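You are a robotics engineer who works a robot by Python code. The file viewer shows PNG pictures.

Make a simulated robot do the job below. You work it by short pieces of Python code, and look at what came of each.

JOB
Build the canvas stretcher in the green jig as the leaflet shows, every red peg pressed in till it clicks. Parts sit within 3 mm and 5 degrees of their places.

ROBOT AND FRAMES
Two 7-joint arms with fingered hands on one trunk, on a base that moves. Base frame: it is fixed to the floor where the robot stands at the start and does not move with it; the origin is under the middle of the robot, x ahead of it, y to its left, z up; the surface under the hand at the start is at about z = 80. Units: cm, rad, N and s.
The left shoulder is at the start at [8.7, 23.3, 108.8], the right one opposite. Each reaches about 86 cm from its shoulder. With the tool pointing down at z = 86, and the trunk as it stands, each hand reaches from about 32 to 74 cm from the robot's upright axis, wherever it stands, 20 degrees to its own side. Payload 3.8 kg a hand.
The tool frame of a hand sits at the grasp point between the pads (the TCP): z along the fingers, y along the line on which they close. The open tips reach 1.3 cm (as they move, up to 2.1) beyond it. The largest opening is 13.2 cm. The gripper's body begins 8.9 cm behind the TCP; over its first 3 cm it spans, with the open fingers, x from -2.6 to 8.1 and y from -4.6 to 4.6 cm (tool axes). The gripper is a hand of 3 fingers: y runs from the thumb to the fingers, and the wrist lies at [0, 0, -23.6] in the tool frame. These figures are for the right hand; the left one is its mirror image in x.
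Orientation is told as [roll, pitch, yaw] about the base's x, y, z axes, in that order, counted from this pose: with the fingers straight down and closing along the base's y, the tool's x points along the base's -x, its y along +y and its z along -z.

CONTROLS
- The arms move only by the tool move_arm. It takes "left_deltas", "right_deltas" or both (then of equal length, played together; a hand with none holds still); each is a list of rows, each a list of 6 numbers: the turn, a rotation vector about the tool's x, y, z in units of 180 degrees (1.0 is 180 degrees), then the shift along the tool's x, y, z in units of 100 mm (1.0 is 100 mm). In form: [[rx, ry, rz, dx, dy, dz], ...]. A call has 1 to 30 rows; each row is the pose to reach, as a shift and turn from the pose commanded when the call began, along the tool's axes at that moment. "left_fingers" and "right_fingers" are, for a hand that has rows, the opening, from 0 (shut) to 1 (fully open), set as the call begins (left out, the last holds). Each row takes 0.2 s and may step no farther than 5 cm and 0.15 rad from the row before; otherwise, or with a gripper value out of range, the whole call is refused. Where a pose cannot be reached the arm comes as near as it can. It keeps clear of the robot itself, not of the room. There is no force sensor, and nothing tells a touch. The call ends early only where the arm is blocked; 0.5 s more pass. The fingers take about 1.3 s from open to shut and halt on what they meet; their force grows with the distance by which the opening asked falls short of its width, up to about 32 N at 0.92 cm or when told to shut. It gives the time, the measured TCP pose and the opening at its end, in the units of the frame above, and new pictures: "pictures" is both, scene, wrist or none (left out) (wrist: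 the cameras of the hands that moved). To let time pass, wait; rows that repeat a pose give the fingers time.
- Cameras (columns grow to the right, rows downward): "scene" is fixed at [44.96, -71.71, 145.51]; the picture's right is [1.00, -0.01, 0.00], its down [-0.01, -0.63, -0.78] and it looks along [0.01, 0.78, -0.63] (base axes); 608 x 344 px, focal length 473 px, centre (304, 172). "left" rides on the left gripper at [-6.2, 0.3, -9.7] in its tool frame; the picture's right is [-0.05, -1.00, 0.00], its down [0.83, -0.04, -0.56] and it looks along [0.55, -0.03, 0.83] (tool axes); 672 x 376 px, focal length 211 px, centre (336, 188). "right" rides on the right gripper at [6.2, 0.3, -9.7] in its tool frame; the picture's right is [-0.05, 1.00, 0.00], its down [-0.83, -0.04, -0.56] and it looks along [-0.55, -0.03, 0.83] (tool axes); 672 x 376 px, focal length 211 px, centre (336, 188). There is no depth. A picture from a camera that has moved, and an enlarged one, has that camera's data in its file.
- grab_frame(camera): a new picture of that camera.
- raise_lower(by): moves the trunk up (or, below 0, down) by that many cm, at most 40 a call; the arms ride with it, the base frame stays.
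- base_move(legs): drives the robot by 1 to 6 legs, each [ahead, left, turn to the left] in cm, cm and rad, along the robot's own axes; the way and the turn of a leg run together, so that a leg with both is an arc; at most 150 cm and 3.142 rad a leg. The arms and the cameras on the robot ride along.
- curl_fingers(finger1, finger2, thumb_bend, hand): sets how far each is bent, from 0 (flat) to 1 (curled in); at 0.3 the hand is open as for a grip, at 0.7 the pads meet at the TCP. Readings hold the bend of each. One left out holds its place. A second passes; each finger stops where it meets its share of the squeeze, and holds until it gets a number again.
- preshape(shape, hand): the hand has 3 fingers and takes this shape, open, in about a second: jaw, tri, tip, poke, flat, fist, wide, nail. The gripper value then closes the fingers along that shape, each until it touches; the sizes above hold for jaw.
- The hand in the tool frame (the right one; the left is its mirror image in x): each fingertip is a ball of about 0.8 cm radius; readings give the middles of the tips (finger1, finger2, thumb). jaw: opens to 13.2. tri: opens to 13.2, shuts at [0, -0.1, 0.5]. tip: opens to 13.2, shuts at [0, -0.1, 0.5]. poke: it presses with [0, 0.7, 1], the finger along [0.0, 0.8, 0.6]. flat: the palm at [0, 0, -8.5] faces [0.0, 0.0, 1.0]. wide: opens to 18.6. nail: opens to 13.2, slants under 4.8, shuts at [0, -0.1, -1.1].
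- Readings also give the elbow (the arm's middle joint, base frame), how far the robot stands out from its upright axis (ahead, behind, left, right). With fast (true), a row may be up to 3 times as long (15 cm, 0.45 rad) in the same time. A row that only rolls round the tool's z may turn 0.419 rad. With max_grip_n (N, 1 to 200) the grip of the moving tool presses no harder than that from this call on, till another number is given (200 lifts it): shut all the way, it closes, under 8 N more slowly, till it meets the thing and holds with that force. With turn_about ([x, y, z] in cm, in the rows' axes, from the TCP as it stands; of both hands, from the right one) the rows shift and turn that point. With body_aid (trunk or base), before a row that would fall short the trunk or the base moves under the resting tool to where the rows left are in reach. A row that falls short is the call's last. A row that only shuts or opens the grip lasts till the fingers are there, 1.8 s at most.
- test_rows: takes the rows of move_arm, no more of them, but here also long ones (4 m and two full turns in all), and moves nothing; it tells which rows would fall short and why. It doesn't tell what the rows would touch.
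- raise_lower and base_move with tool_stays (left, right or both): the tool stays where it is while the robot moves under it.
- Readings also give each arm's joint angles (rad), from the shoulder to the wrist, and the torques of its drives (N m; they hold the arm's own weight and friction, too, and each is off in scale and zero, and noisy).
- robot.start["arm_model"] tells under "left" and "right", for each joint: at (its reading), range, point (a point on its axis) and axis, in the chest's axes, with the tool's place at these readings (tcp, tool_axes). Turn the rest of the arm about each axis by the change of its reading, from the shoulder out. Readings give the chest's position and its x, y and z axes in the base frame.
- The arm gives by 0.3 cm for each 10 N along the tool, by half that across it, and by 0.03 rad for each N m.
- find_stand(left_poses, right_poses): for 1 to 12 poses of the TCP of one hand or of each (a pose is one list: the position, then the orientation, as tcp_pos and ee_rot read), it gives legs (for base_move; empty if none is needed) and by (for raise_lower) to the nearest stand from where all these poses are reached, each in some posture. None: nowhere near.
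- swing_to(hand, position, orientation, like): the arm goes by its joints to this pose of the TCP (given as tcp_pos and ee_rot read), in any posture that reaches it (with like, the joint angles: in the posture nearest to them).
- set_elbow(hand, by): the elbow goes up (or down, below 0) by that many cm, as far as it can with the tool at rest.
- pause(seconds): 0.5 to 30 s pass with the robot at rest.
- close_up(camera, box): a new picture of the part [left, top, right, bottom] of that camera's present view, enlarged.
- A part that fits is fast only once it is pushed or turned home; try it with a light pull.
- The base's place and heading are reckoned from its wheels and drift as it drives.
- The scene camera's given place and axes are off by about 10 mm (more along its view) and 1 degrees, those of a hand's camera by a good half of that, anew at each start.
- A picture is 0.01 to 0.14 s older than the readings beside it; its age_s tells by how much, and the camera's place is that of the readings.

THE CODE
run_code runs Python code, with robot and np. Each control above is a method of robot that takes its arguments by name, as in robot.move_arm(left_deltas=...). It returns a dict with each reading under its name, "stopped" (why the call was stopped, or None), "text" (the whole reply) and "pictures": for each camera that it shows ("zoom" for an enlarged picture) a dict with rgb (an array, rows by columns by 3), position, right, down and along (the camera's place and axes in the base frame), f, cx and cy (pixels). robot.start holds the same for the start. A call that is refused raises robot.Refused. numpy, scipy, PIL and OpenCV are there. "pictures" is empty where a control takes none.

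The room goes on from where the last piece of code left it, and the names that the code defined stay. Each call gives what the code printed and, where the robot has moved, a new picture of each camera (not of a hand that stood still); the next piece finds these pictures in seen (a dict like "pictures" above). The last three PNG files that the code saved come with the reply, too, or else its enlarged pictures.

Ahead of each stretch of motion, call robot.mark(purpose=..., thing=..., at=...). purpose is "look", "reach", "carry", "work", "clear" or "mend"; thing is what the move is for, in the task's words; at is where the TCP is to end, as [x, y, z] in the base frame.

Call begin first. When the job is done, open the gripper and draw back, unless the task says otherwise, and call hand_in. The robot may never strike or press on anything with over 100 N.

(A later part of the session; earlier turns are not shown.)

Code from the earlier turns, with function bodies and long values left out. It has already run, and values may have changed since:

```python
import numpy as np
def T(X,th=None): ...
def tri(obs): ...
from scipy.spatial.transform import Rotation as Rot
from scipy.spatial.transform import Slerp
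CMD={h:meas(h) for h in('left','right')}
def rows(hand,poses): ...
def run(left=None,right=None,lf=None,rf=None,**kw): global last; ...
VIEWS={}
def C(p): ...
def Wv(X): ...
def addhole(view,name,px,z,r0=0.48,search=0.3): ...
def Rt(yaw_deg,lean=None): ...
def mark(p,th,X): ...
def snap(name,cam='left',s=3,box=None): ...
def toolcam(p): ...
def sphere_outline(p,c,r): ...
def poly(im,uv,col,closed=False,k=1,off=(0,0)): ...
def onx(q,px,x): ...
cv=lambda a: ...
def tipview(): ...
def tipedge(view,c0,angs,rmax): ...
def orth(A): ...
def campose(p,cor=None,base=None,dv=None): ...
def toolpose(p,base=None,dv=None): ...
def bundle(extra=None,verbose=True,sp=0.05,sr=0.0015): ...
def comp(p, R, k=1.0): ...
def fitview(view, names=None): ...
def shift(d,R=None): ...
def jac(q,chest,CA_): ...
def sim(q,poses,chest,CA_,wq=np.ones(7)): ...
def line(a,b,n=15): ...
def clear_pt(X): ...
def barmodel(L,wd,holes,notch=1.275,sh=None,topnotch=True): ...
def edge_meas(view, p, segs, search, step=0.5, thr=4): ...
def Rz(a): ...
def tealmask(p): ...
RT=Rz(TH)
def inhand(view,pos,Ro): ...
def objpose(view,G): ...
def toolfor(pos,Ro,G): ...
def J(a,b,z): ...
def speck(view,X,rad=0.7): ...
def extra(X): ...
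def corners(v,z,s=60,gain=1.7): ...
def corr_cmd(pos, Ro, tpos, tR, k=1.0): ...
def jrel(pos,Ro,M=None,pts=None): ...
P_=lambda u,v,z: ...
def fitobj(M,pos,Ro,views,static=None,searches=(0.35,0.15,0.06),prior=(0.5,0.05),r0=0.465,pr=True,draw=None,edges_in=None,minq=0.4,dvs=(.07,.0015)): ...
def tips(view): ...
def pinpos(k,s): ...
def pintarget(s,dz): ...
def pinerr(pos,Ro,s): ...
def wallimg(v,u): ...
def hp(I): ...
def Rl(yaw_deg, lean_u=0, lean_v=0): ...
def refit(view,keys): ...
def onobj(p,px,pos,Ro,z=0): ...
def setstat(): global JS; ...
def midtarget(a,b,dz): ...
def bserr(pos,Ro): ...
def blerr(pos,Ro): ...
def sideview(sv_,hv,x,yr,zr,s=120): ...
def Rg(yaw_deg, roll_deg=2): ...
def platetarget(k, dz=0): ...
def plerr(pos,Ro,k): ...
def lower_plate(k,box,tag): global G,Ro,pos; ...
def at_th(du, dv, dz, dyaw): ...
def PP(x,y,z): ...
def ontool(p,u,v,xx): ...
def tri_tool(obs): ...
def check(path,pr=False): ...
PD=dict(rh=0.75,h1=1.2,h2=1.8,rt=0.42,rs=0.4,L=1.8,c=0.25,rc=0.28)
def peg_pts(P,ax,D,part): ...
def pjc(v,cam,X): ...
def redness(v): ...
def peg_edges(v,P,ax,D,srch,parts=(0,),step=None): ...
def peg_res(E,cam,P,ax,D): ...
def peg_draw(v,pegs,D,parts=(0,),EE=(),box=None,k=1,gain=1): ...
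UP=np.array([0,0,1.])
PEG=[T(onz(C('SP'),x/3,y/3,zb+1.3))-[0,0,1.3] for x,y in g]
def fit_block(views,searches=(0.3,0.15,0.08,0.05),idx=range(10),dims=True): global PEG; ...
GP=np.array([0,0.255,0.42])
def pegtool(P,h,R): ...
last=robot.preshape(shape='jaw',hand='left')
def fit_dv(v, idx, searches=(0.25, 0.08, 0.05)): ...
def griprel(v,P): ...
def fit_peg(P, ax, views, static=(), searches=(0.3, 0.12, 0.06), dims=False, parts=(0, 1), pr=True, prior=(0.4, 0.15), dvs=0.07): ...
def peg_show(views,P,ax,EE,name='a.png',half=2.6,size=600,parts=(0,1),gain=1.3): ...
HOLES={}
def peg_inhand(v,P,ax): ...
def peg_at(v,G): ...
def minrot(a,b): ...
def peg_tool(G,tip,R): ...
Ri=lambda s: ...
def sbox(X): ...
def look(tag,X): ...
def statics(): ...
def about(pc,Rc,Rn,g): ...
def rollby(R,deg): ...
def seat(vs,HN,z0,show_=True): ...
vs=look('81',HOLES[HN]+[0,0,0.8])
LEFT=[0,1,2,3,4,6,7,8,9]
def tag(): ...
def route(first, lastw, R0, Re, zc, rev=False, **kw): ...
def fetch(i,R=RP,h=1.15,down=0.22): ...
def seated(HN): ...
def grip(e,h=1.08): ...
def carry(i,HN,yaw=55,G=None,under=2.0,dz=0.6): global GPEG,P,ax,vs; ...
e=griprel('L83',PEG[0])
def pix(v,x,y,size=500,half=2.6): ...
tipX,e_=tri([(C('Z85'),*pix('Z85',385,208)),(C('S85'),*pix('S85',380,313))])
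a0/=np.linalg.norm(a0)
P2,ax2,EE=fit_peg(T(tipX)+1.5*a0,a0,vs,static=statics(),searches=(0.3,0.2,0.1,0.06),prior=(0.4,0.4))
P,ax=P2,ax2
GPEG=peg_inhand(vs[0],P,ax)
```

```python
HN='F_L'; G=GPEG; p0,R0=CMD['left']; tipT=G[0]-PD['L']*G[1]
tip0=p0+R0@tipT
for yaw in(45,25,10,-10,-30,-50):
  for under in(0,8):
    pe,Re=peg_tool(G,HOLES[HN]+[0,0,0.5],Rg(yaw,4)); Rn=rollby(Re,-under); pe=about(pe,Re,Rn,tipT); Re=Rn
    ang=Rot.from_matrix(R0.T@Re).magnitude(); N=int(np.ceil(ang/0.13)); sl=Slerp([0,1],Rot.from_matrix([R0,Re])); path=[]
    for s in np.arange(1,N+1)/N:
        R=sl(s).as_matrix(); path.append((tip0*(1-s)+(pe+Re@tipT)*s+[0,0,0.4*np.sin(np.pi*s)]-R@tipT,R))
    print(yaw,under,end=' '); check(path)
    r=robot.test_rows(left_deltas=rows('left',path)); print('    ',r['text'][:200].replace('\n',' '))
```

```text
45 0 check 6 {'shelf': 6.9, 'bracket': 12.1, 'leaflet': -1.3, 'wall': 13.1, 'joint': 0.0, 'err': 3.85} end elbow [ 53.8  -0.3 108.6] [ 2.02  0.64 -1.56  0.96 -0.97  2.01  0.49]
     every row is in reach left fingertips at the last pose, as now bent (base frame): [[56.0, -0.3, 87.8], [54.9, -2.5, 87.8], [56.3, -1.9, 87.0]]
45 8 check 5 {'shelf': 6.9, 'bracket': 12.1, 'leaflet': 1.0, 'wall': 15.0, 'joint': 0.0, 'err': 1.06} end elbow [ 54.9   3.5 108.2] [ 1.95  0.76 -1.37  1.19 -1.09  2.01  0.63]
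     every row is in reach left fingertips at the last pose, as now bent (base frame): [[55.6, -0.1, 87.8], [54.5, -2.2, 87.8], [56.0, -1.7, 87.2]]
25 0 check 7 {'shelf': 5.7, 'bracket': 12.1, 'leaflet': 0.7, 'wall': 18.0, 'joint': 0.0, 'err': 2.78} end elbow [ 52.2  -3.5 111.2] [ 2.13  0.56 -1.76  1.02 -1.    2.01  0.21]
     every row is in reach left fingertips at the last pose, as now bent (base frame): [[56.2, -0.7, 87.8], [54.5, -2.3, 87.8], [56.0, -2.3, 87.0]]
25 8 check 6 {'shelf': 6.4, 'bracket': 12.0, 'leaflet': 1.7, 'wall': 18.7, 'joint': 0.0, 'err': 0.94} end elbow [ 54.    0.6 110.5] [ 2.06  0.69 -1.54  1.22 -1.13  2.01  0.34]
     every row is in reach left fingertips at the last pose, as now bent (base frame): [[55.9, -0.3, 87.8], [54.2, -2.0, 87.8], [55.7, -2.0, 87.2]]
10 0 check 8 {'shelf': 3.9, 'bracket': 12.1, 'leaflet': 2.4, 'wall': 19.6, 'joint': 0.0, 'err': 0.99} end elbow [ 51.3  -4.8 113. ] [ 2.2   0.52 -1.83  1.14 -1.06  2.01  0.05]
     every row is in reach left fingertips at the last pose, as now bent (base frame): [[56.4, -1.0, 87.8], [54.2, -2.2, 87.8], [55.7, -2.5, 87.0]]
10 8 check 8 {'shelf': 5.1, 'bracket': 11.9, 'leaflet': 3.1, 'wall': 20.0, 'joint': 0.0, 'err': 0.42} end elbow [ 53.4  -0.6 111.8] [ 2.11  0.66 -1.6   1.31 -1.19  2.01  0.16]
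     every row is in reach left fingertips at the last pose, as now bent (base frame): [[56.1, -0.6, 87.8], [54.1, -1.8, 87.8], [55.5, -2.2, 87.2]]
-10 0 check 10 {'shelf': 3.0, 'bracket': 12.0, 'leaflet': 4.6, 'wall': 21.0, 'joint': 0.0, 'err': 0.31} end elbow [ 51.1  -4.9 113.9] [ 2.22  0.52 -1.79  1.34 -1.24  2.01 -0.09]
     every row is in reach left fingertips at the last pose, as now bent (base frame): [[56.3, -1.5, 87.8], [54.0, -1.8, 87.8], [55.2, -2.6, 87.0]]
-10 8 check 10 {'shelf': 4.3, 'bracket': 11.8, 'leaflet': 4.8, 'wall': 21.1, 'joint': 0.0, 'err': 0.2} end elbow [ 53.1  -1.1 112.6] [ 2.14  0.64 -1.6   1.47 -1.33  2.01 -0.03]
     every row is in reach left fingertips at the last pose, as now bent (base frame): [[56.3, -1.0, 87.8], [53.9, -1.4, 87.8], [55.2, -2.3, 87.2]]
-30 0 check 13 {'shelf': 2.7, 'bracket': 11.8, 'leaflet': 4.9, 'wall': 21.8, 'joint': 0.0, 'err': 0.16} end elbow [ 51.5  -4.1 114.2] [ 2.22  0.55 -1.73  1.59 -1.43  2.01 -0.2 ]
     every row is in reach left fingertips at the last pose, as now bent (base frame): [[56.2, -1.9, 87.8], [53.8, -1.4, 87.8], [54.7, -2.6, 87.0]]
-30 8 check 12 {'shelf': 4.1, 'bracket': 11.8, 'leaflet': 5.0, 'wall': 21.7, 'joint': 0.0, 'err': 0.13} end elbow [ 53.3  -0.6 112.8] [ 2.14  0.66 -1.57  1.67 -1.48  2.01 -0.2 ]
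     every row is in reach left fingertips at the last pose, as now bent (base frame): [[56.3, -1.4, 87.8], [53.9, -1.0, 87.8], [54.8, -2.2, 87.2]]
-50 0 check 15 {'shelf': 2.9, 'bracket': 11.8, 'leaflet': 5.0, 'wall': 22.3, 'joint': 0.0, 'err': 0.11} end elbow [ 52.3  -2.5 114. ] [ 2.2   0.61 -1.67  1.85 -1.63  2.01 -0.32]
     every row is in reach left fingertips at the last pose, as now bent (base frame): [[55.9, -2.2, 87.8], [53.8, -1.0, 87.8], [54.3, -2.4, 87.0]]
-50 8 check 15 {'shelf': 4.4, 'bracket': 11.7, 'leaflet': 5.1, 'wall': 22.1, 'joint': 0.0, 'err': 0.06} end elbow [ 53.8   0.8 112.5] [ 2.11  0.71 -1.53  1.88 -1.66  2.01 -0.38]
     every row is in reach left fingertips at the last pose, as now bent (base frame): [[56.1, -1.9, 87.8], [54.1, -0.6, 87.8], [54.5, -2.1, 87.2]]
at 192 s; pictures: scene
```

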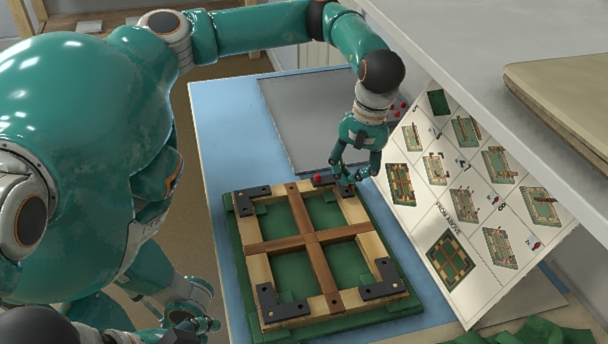

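```python
def tiltpath(HN,yaw,under,dz=0.6):
    pe,Re=peg_tool(G,HOLES[HN]+[0,0,dz],Rg(yaw,4)); Rn=rollby(Re,-under); pe=about(pe,Re,Rn,tipT); Re=Rn
    sl=Slerp([0,1],Rot.from_matrix([R0,Re])); path=[]; N=9
    for s in np.arange(1,N+1)/N:
        s=s*s*(3-2*s)*0.8+0.2*s; R=sl(s).as_matrix(); path.append((tip0*(1-s)+(pe+Re@tipT)*s+[0,0,0.9*np.sin(np.pi*s)**0.7 if s<1 else 0]-R@tipT,R))
    return path
for HN,yaw in(('N_L',70),('N_L',85),('N_L',100),('SL_N',80)):
    path=tiltpath(HN,yaw,3); print(HN,yaw,end=' '); check(path,pr=(yaw==85))
    print(max(Rot.from_matrix(a[1].T@b[1]).magnitude() for a,b in zip([(p0,R0)]+path,path)),max(np.linalg.norm(a[0]-b[0]) for a,b in zip([(p0,R0)]+path,path)))
```

```text
N_L 70 check 9 {'shelf': 6.5, 'bracket': 11.5, 'leaflet': 5.5, 'wall': 23.5, 'joint': 0.26, 'err': 0} end elbow [ 55.5  10.2 103.7] [ 1.72  0.9  -1.15  1.95 -0.91  1.57  1.55]
0.10290836068277251 3.0545332336571676
N_L 85 [ 52.2 -15.   88.1] [ 1.86  1.03 -1.15  1.8  -1.35  1.73  1.09] [ 55.7  12.6 108.9]
[ 50.3 -15.   88.4] [ 1.85  1.02 -1.14  1.81 -1.29  1.73  1.17] [ 55.7  12.5 108.7]
[ 47.8 -15.   88.7] [ 1.84  1.02 -1.13  1.84 -1.21  1.72  1.26] [ 55.7  12.4 108.4]
[ 44.9 -14.9  88.9] [ 1.82  1.02 -1.12  1.87 -1.13  1.68  1.37] [ 55.7  12.6 107.8]
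[ 41.8 -14.9  88.9] [ 1.79  1.02 -1.11  1.91 -1.06  1.63  1.47] [ 55.7  13.  107.1]
[ 38.9 -14.8  88.7] [ 1.75  1.02 -1.11  1.96 -1.    1.57  1.57] [ 55.6  13.5 106.1]
[ 36.4 -14.7  88.4] [ 1.71  1.03 -1.11  2.01 -0.96  1.5   1.64] [ 55.5  14.1 105.2]
[ 34.5 -14.7  88.1] [ 1.68  1.04 -1.11  2.04 -0.93  1.44  1.69] [ 55.4  14.6 104.4]
[ 33.5 -14.6  87.9] [ 1.66  1.04 -1.11  2.07 -0.93  1.41  1.72] [ 55.3  14.9 103.9]
check 9 {'shelf': 6.5, 'bracket': 11.5, 'leaflet': 5.4, 'wall': 23.5, 'joint': 0.28, 'err': 0} end elbow [ 55.3  14.9 103.9] [ 1.66  1.04 -1.11  2.07 -0.93  1.41  1.72]
0.1243397329005712 3.046997263397584
N_L 100 check 9 {'shelf': 6.5, 'bracket': 11.4, 'leaflet': 5.4, 'wall': 23.5, 'joint': 0.28, 'err': 0} end elbow [ 54.5  19.4 104.6] [ 1.6   1.17 -1.08  2.2  -0.97  1.22  1.9 ]
0.15335841990650065 3.049796032972866
SL_N 80 check 9 {'shelf': 6.5, 'bracket': 11.4, 'leaflet': 5.2, 'wall': 23.5, 'joint': 0.27, 'err': 0} end elbow [ 54.7  18.6 105.2] [ 1.64  1.16 -1.11  2.   -0.87  1.55  1.49]
0.11611449707169835 2.446111983966225
at 192 s; pictures: none, as the robot has not moved
```

```python
HN='N_L'; path=tiltpath(HN,85,3)
mark('mend','red peg',path[-1][0]); run(left=path); print(last['left_fingertips'])
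vs=look(tag(),HOLES[HN]+[0,0,1.5])
P,ax=peg_at(vs[0],G); peg_show([vs[0],vs[2]],P,ax,[],size=700,name='b.png')
P,ax,EE=fit_peg(P,ax,vs,static=statics(),searches=(0.3,0.2,0.1,0.06)); peg_show([vs[0],vs[2]],P,ax,EE,size=700)
GPEG=peg_inhand(vs[0],P,ax); print(np.round(GPEG,3).tolist(),'tip - hole',(P-PD['L']*ax-HOLES[HN]).round(3))
```

```text
left t 193.8 stopped None uvz [ 33.53 -14.59  87.7 ] cmd [ 33.52 -14.62  87.85] rpy [0.765, 0.062, 1.762] rot err [0.0022 0.0039 0.0029] open 0.07 elbow [ 54.9  15.  103.6] q [1.648, 1.033, -1.094, 2.063, -0.93, 1.415, 1.724]
[[-1.2, 0.82, 0.36], [1.16, 0.55, 0.43], [0.03, -0.51, 0.18]]
peg base [ 32.314 -14.536  86.366] tip [ 32.43  -14.592  84.819] tilt deg [-4.3  2. ] sd [0.005 0.008 0.009 0.005 0.005] dv [-0.11  0.02  0.11] []
   [('Z86', 0, 13, 0.011), ('Z86', 1, 31, 0.007), ('L86', 0, 9, 0.004), ('L86', 1, 30, 0.006), ('S86', 0, 26, 0.006), ('S86', 1, 37, 0.008)] static [1.8 1.9 1.2 1.  2.2]
[[-0.03, -0.195, 1.82], [0.031, 0.746, -0.666]] tip - hole [-0.046  0.035  0.579]
at 194 s; pictures: scene, left, b.png, a.png
```

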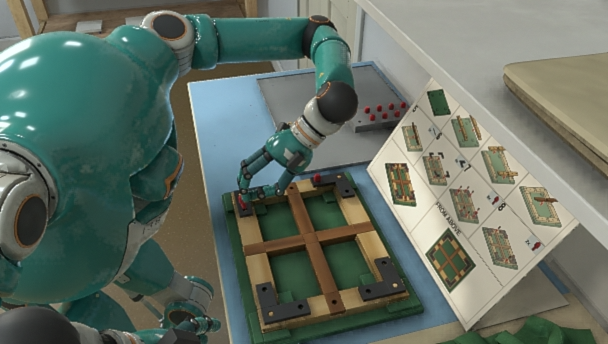

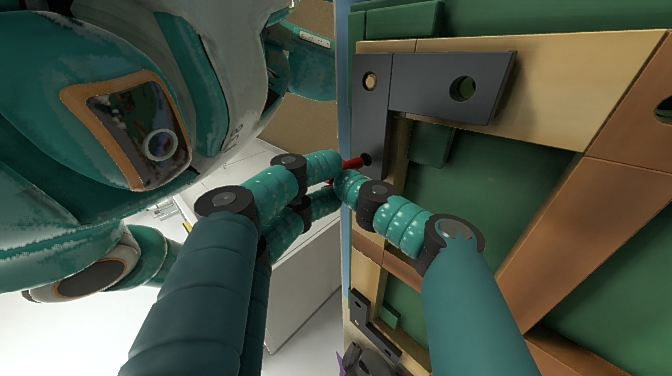

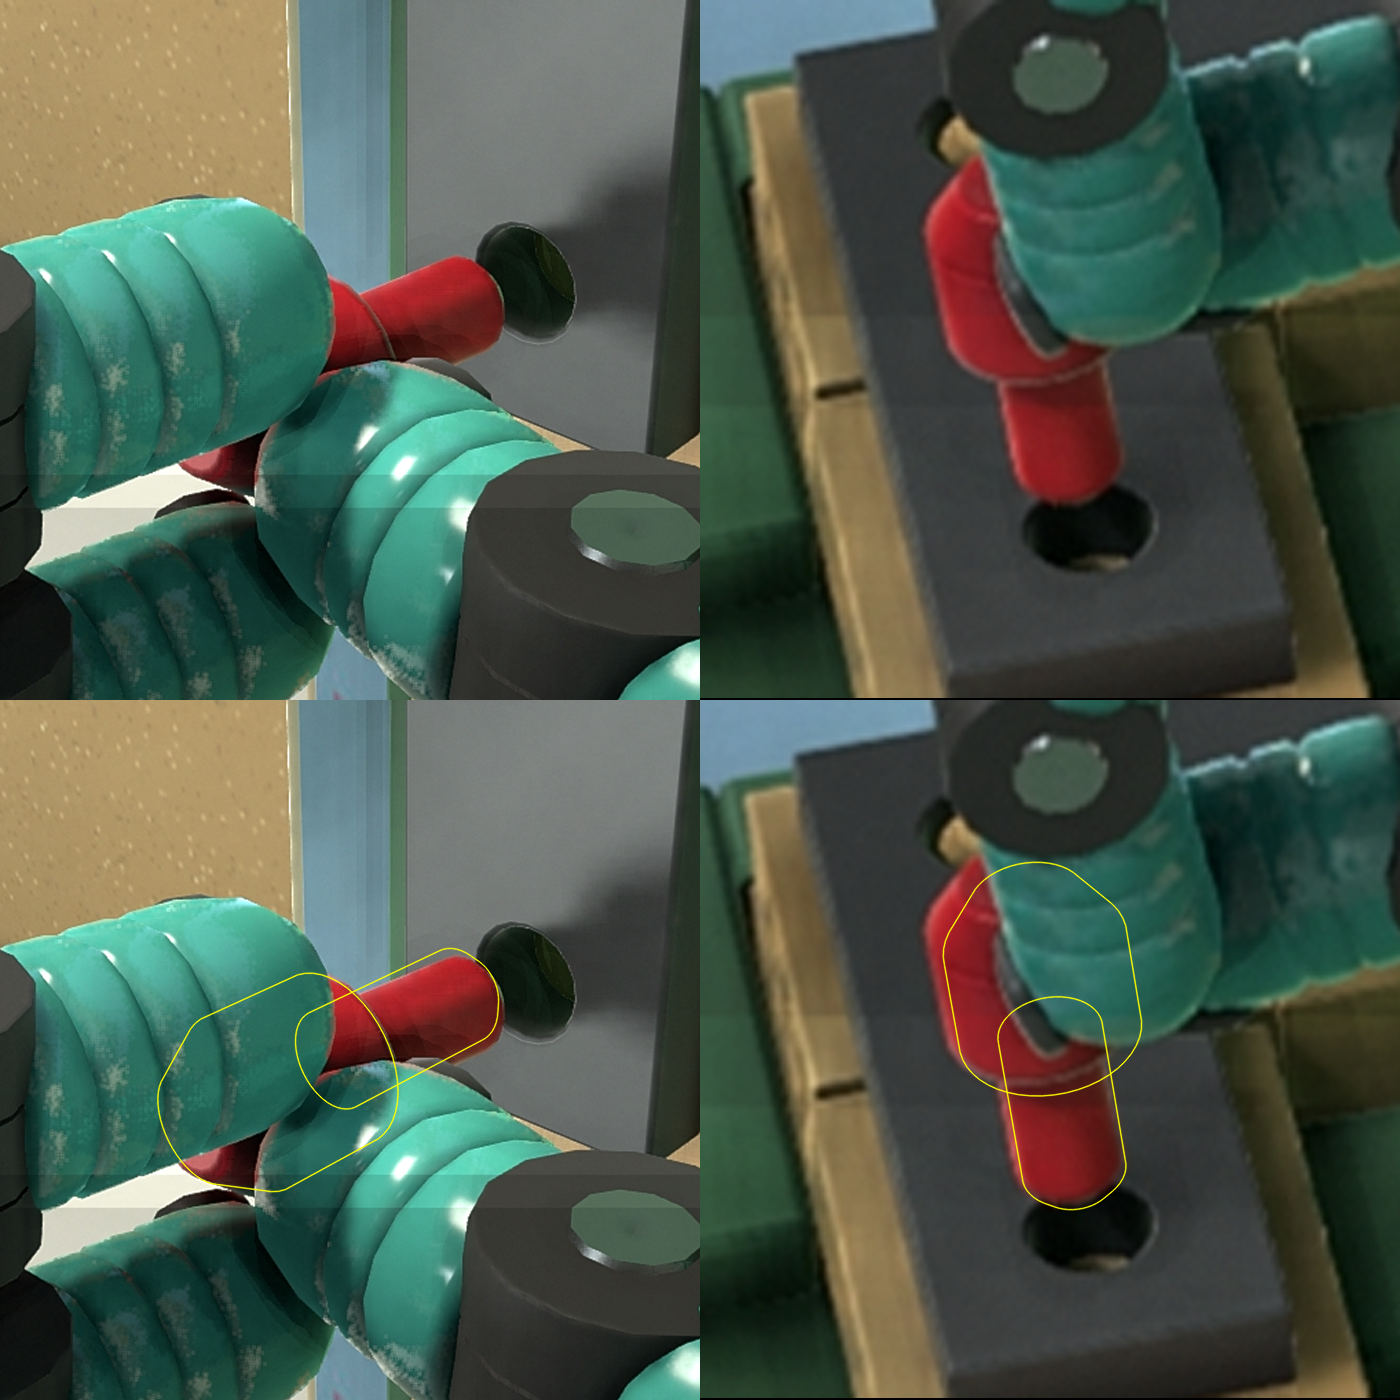

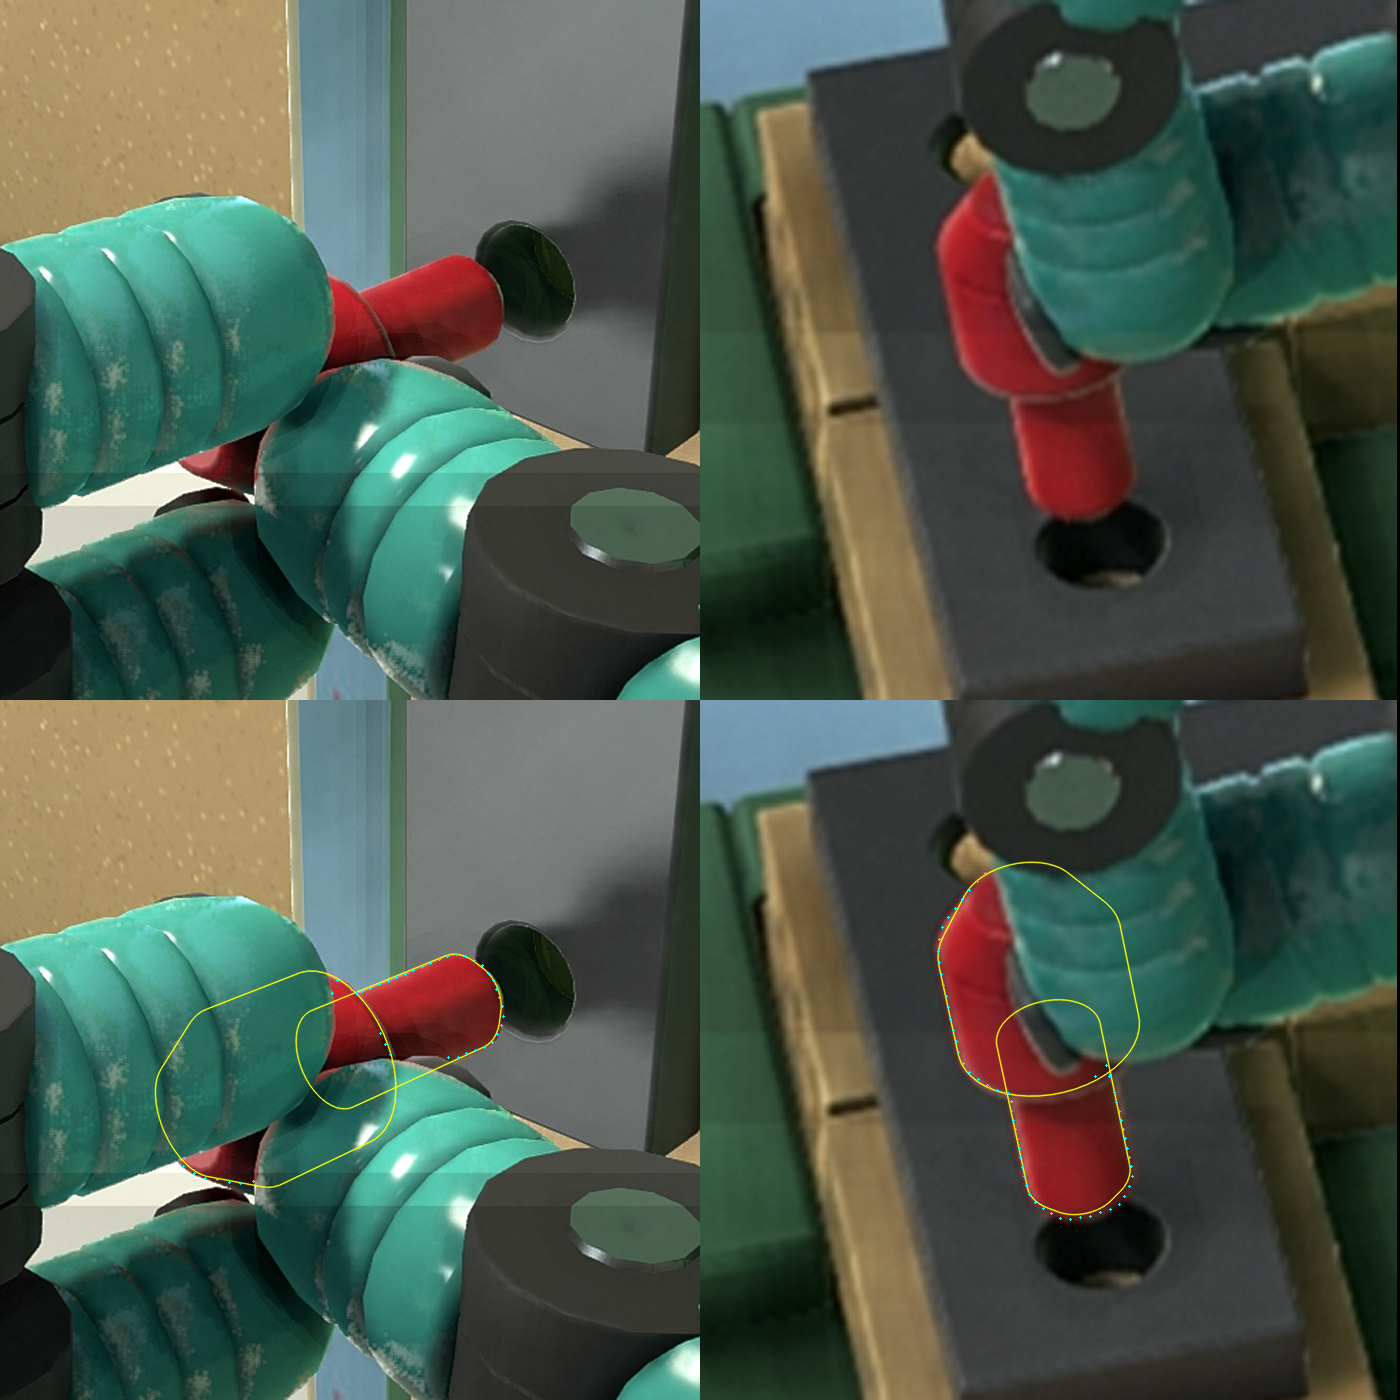

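```python
def peg_cmd(P,ax,tip_target,k=1.0):
    # command that brings the peg's tip to tip_target and takes out the share k of its lean
    pc,Rc=CMD['left']; D=Rot.from_rotvec(k*Rot.from_matrix(minrot(RT@ax,UP)).as_rotvec()).as_matrix()
    tip=P-PD['L']*ax; off=Wv(tip)-toolpose(VIEWS[vs[0]])[0]
    return pc+Wv(np.array(tip_target)-tip)+off-D@off,D@Rc
path=[peg_cmd(P,ax,HOLES[HN]+[0,0,z],k) for z,k in((0.4,0.5),(0.1,0.7),(-0.25,0.7))]
mark('mend','red peg',path[-1][0]); run(left=path); print(last['left_fingertips'])
G=GPEG; vs=look(tag(),HOLES[HN]+[0,0,1.5])
P,ax,EE=fit_peg(*peg_at(vs[0],G),vs,static=statics(),searches=(0.2,0.1,0.06),prior=(0.2,0.05)); peg_show([vs[0],vs[2]],P,ax,EE,size=600)
GPEG=peg_inhand(vs[0],P,ax); print(np.round(GPEG,3).tolist(),'tip - hole',(P-PD['L']*ax-HOLES[HN]).round(3))
```

```text
left t 194.8 stopped None uvz [ 33.84 -14.81  86.77] cmd [ 33.72 -14.73  86.97] rpy [0.818, 0.044, 1.765] rot err [-0.0013  0.0022  0.0031] open 0.06 elbow [ 54.9  14.8 102.4] q [1.62, 1.011, -1.107, 2.007, -0.909, 1.435, 1.686]
[[-1.2, 0.82, 0.36], [1.16, 0.55, 0.43], [0.03, -0.51, 0.18]]
peg base [ 32.479 -14.653  85.595] tip [ 32.511 -14.655  84.043] tilt deg [-1.2  0.1] sd [0.005 0.008 0.009 0.005 0.006] dv [-0.16  0.05  0.17] []
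   [('Z87', 0, 12, 0.011), ('Z87', 1, 31, 0.011), ('L87', 0, 7, 0.007), ('L87', 1, 31, 0.008), ('S87', 0, 26, 0.006), ('S87', 1, 36, 0.012)] static [1.  0.4 1. ]
[[-0.059, -0.15, 1.811], [0.044, 0.743, -0.668]] tip - hole [ 0.035 -0.028 -0.197]
at 195 s; pictures: scene, left, a.png
```

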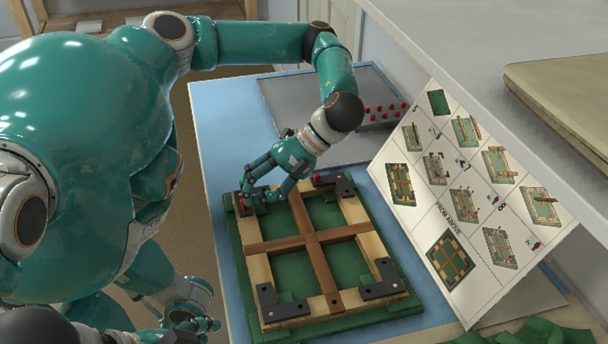

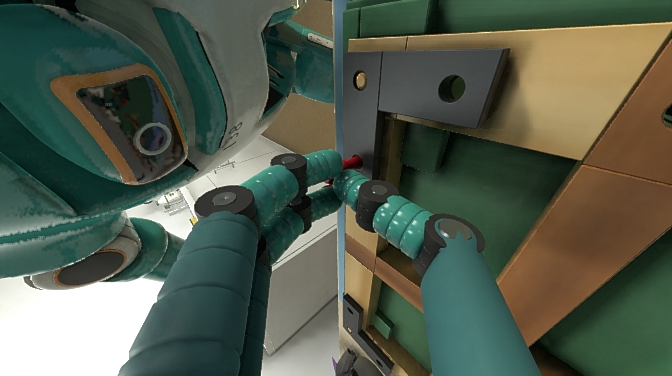

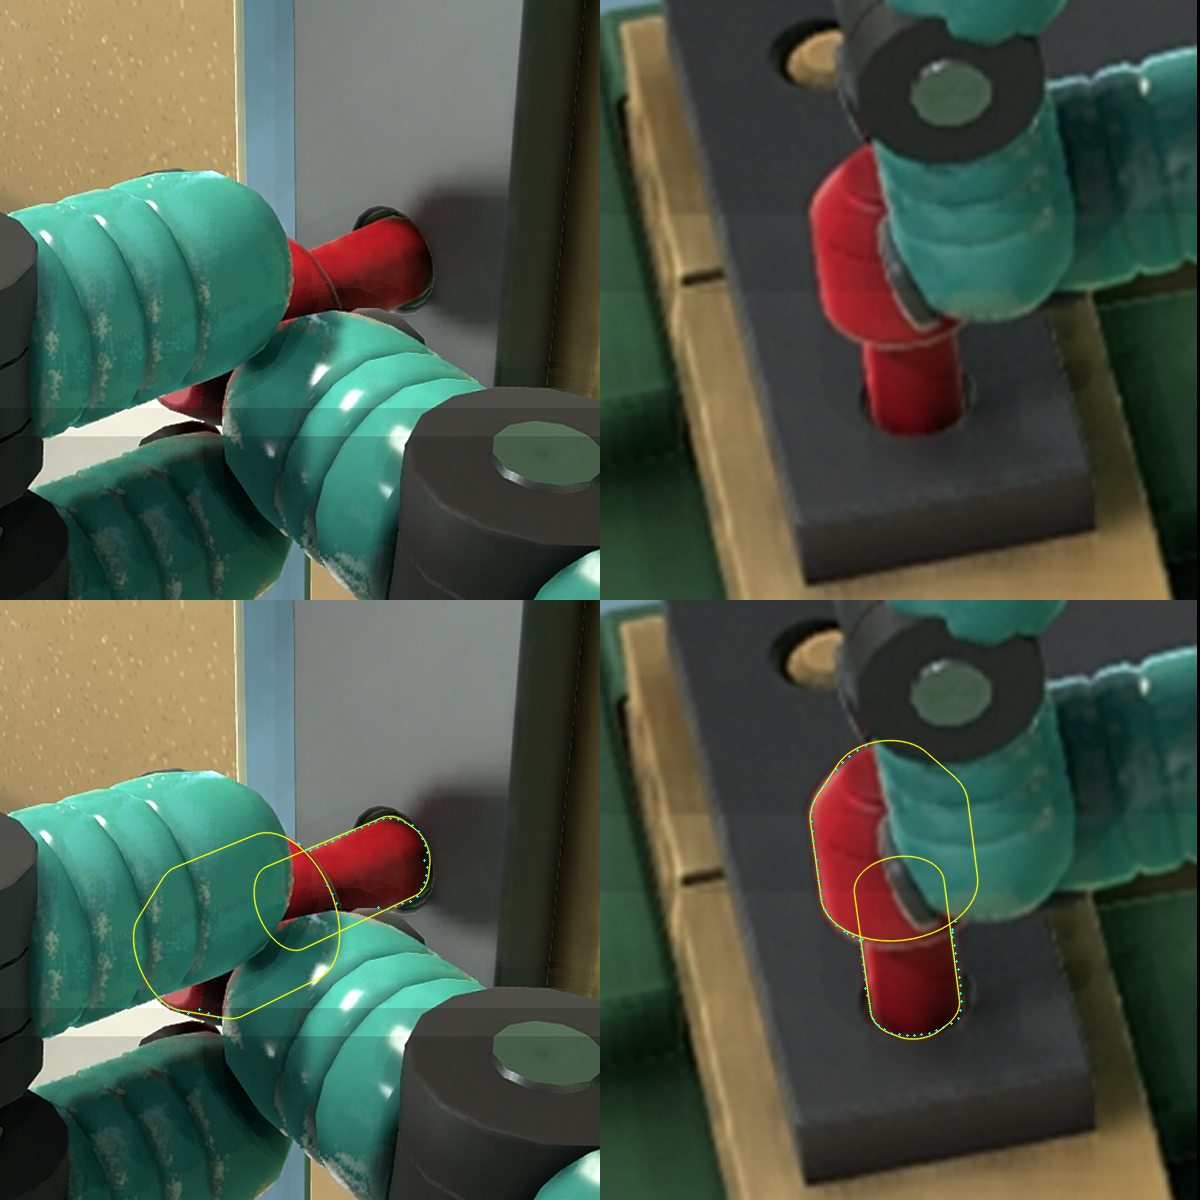

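```python
path=[shift((-0.02,0.02,-0.4)),shift((-0.03,0.03,-0.72))]
mark('mend','red peg',path[-1][0]); run(left=path)
G=GPEG; vs=look(tag(),HOLES[HN]+[0,0,1.0])
P,ax,EE=fit_peg(*peg_at(vs[0],G),vs,static=statics(),searches=(0.2,0.1,0.06),prior=(0.2,0.05),parts=(0,)); peg_show([vs[0],vs[2]],P,ax,EE,size=600)
print('base - hole',(P-HOLES[HN]).round(3))
def swing_up(P,yaw=80,h=1.3,N=7):
    p0,R0=CMD['left']; off=p0-toolpose(VIEWS[vs[0]])[0]; Re=Rg(yaw,4); c=Wv(np.r_[HOLES[HN][:2],P[2]+h])
    g0=R0.T@(c+off-p0); sl=Slerp([0,1],Rot.from_matrix([R0,Re])); path=[(p0,R0)]
    for s in np.arange(1,N+1)/N:
        s2=s*s*(3-2*s)*0.45+0.55*s; R=sl(s2).as_matrix(); gg=g0*(1-s2)+GP*s2
        path.append((c+off*(1-s2)+np.array([0,0,0.1])*s2+[0,0,0.45*np.sin(np.pi*min(s*1.15,1))**0.7 if s<0.86 else 0]-R@gg,R))
    return path
path=swing_up(P); check(path)
for p_,R_ in path:
    tt=[T(p_+R_@x)-np.r_[HOLES[HN][:2],P[2]] for x in([-1.2,1.6,0.5],[1.2,1.6,0.5],[0,-1.7,0.4])]; print([(round(float(np.hypot(x[0],x[1])),2),round(float(x[2]),2)) for x in tt])
```

```text
left t 195.7 stopped None uvz [ 33.81 -14.89  86.28] cmd [ 33.69 -14.7   86.25] rpy [0.819, 0.045, 1.765] rot err [-0.0025  0.003   0.0031] open 0.03 elbow [ 54.9  14.5 101.9] q [1.611, 1.007, -1.114, 2.004, -0.916, 1.431, 1.677]
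peg base [ 32.489 -15.023  84.836] tip [ 32.529 -14.994  83.284] tilt deg [-1.5 -1.1] sd [0.03  0.038 0.016 0.049 0.047] dv [-0.16  0.13  0.15] []
   [('Z88', 0, 6, 0.029), ('S88', 0, 16, 0.02)] static [2.4 1.  1.1 2. ]
base - hole [ 0.012 -0.396  0.595]
check 8 {'shelf': 6.2, 'bracket': 12.5, 'leaflet': 11.5, 'wall': 23.5, 'joint': 0.11, 'err': 0} end elbow [ 55.3   6.4 110.7] [ 1.99  0.86 -1.25  2.4  -1.42  1.5   2.27]
[(1.25, 2.18), (1.19, 2.28), (2.09, -0.1)]
[(1.29, 2.44), (1.24, 2.54), (2.11, 0.34)]
[(1.37, 2.51), (1.32, 2.61), (2.11, 0.7)]
[(1.48, 2.46), (1.45, 2.55), (2.1, 0.99)]
[(1.59, 2.28), (1.58, 2.35), (2.07, 1.19)]
[(1.69, 1.99), (1.69, 2.04), (2.03, 1.29)]
[(1.76, 1.59), (1.77, 1.61), (1.98, 1.22)]
[(1.8, 1.41), (1.8, 1.41), (1.95, 1.28)]
at 196 s; pictures: scene, left, a.png
```

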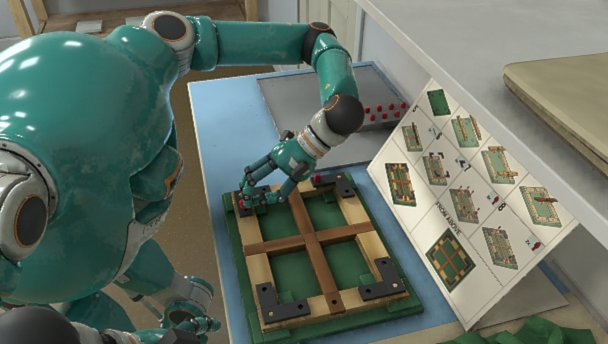

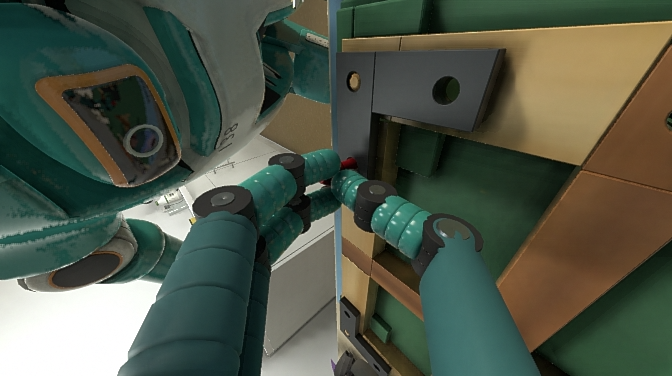

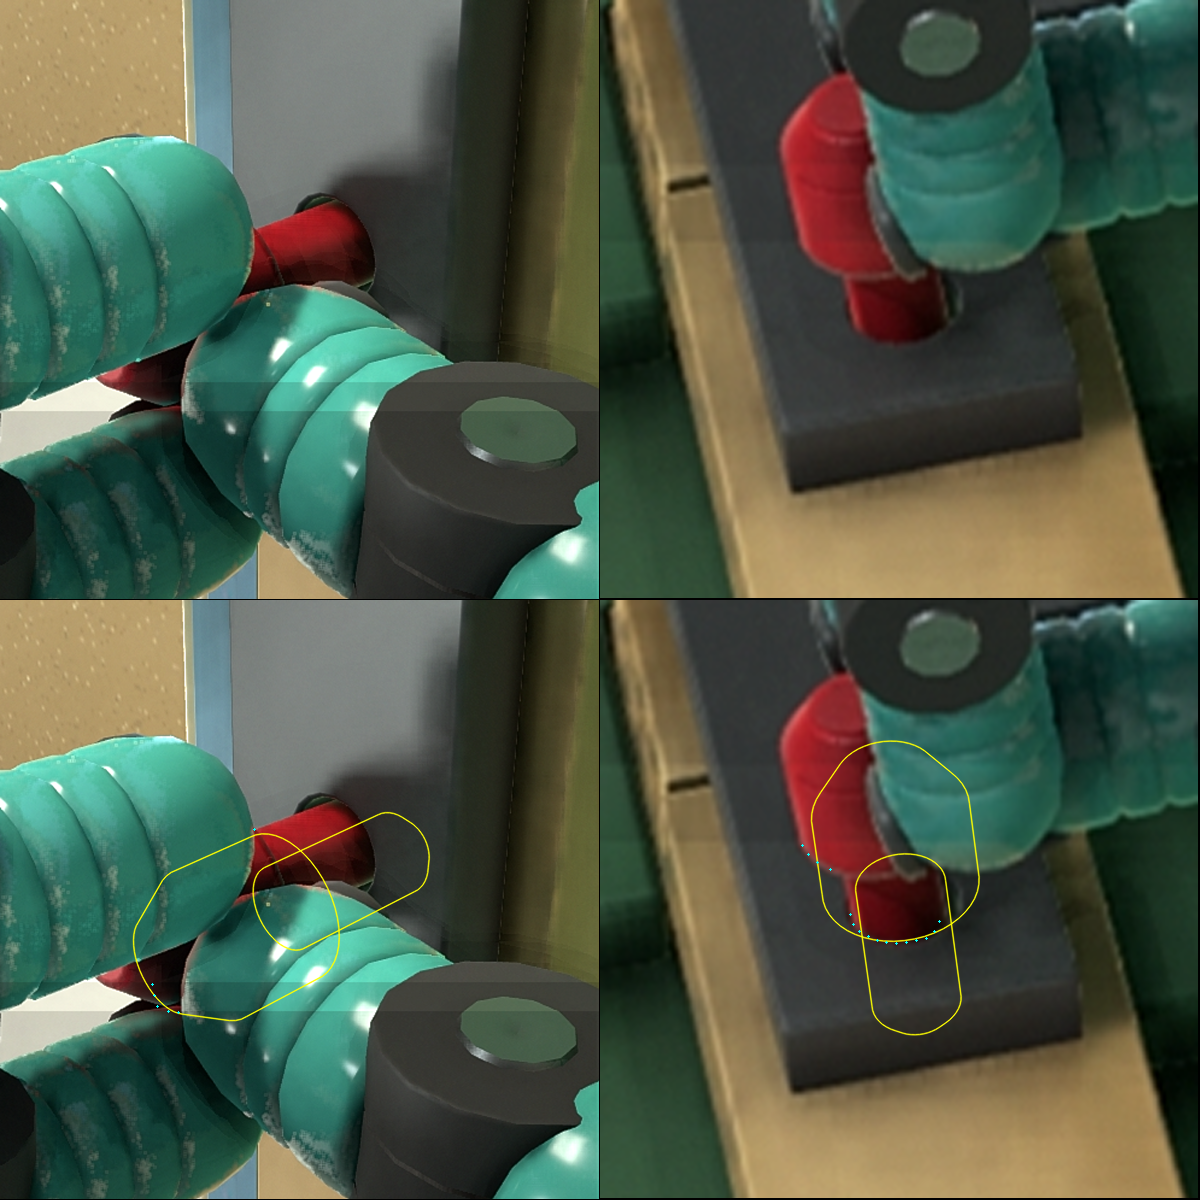

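```python
P,ax,EE=fit_peg(HOLES[HN]+[-0.05,0,0.85],UP,vs,static=statics(),searches=(0.15,0.1,0.06),prior=((0.08,0.08,0.2),0.05),parts=(0,)); print('base - hole',(P-HOLES[HN]).round(3))
assert P[2]-84.24<1.0
path=swing_up(P,yaw=75,h=1.15); check(path)
mark('mend','red peg',path[-1][0]); run(left=path,lf=1.8/13.2,max_grip_n=200)
vs=look(tag(),HOLES[HN]+[0,0,1.0])
P,ax,EE=fit_peg(HOLES[HN]+[0,0,0.65],UP,vs,static=statics(),searches=(0.3,0.2,0.1,0.06),prior=((0.12,0.12,0.3),0.1),parts=(0,)); peg_show([vs[0],vs[2]],P,ax,EE,size=600); print('base - hole',(P-HOLES[HN]).round(3))
e=griprel(vs[0],np.r_[HOLES[HN][:2],P[2]])
```

```text
peg base [ 32.362 -14.651  85.337] tip [ 32.459 -14.665  83.787] tilt deg [-3.6  0.5] sd [0.014 0.029 0.011 0.024 0.034] dv [-0.16  0.13  0.15] []
   [('Z88', 0, 8, 0.008), ('L88', 0, 6, 0.007), ('S88', 0, 27, 0.006)] static [2.4 0.9 1.1 2. ]
base - hole [-0.114 -0.024  1.096]
Traceback (most recent call last):
  File "code128", line 3, in <module>
    assert P[2]-84.24<1.0
           ^^^^^^^^^^^^^^
AssertionError
at 196 s; pictures: none, as the robot has not moved
```

```python
mark('mend','red peg',CMD['left'][0]); run(left=[CMD['left']],lf=1.7/13.2); print(last['left_fingertips'])
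vs=look(tag(),HOLES[HN]+[0,0,1.0])
P,ax,EE=fit_peg(HOLES[HN]+[0,0,0.65],UP,vs,static=statics(),searches=(0.3,0.2,0.1,0.06),prior=((0.12,0.12,0.3),0.1),parts=(0,)); peg_show([vs[0],vs[2]],P,ax,EE,size=600); print('base - hole',(P-HOLES[HN]).round(3))
```

```text
left t 196.7 stopped None uvz [ 33.83 -14.71  86.06] cmd [ 33.69 -14.7   86.25] rpy [0.819, 0.045, 1.765] rot err [-0.0025  0.003   0.0031] open 1.84 elbow [ 55.   14.7 102.2] q [1.609, 1.007, -1.115, 2.005, -0.923, 1.428, 1.677]
[[-1.23, 1.7, 0.53], [1.15, 1.71, 0.48], [0.05, -1.76, 0.43]]
peg base [ 32.259 -14.759  84.734] tip [ 32.563 -14.815  83.212] tilt deg [-11.5   2.1] sd [0.028 0.05  0.047 0.044 0.028] dv [ 0.12 -0.06 -0.12] []
   [('Z89', 0, 35, 0.007), ('L89', 0, 34, 0.004), ('S89', 0, 15, 0.104)] static []
base - hole [-0.217 -0.133  0.493]
at 197 s; pictures: scene, left, a.png
```

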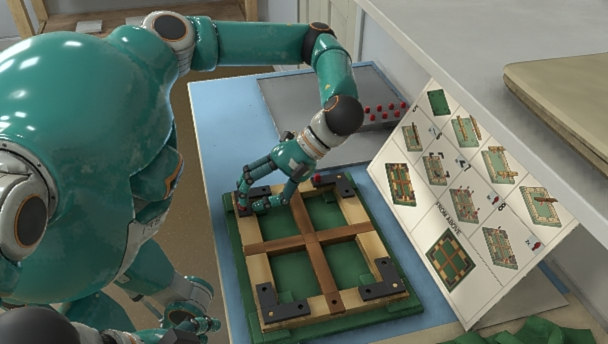

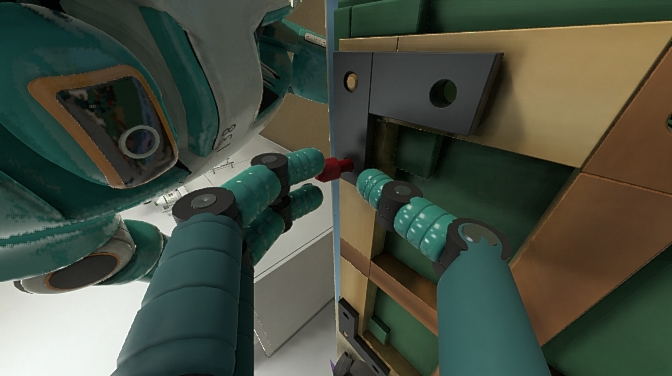

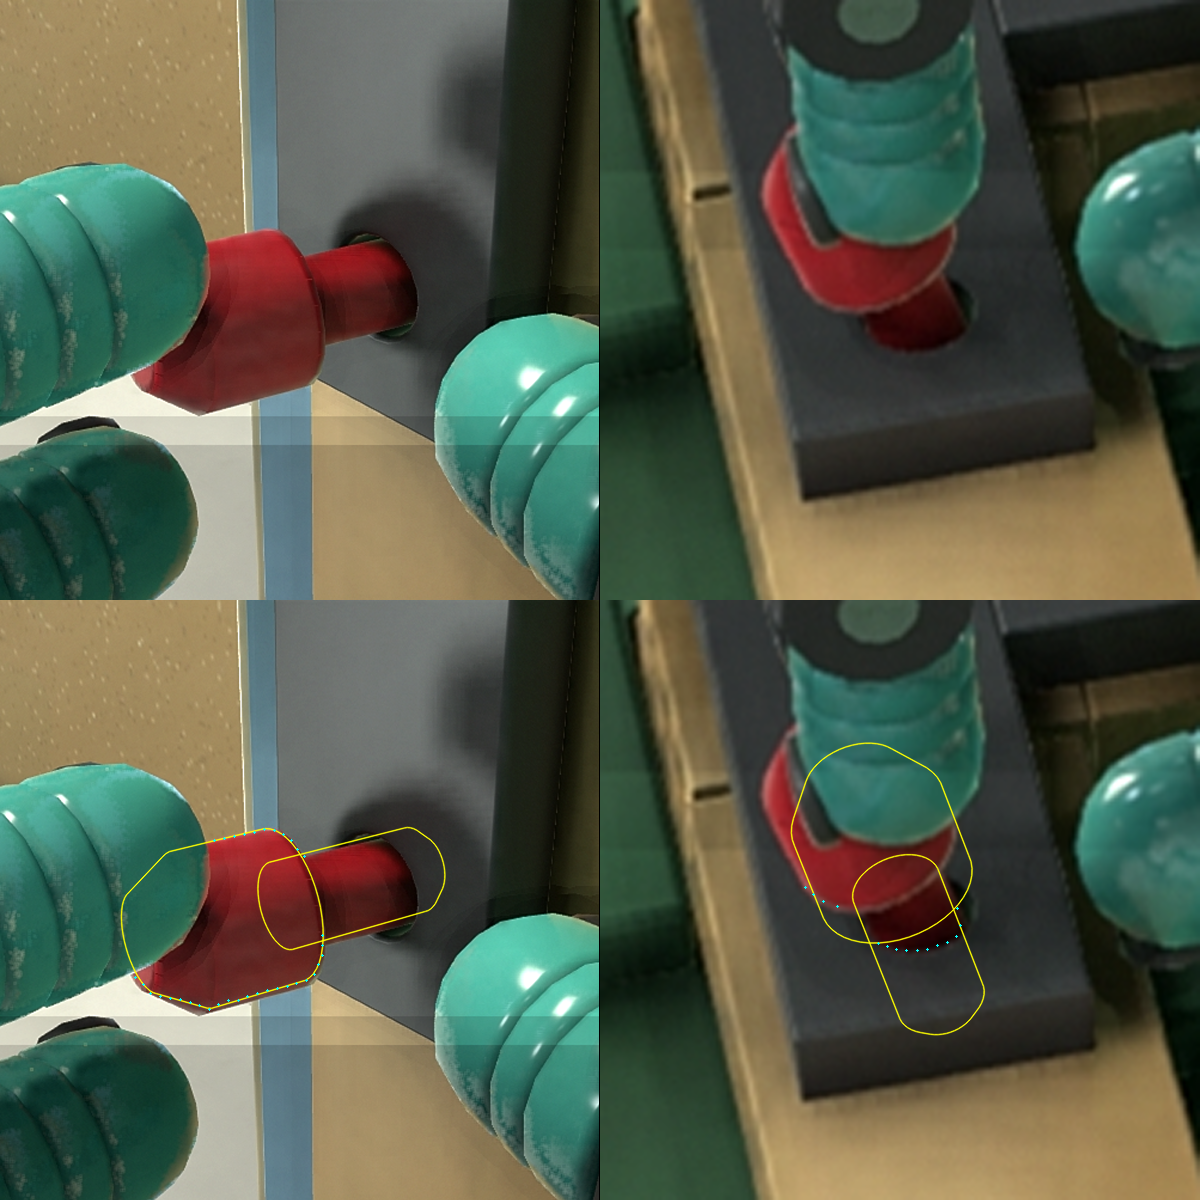

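```python
for v in vs[:2]: VIEWS[v]['dv']=np.array([-0.05,0.0,0.1,0,0,0])
P,ax,EE=fit_peg(HOLES[HN]+[-0.3,-0.2,0.98],np.array([-0.24,-0.12,1]),vs,static=statics()+[HOLES['N_L']+[0,0,0]][:0],searches=(0.25,0.15,0.1,0.06),prior=(0.2,0.15),parts=(0,)); peg_show([vs[0],vs[2]],P,ax,EE,size=700,half=2.2); print('base - hole',(P-HOLES[HN]).round(3),'tip - hole',(P-PD['L']*ax-HOLES[HN]).round(3),'axis at the rim',(P-ax*(P[2]-84.24)/ax[2]-HOLES[HN]).round(3))
t,R=toolpose(VIEWS[vs[0]])
for x in VIEWS[vs[0]]['tips']:
    d=T(t+R@x)-P; h=d@ax; print('tip along',round(h,2),'radial',round(np.linalg.norm(d-h*ax),2),(T(t+R@x)-HOLES[HN]).round(2))
```

```text
peg base [ 32.105 -14.564  85.076] tip [ 32.501 -14.581  83.575] tilt deg [-15.1   0.6] sd [0.013 0.012 0.011 0.024 0.021] dv [-0.14  0.03  0.18] []
   [('Z89', 0, 35, 0.008), ('L89', 0, 34, 0.004), ('S89', 0, 26, 0.007)] static [2.4 2.  1.6]
base - hole [-0.371  0.063  0.836] tip - hole [ 0.025  0.046 -0.665] axis at the rim [-0.15   0.054 -0.   ]
tip along 1.9 radial 1.4 [-0.25  1.34  2.82]
tip along 2.05 radial 1.25 [-0.35 -1.04  2.97]
tip along -1.03 radial 2.3 [ 2.11 -0.19  0.42]
at 197 s; pictures: a.png
```

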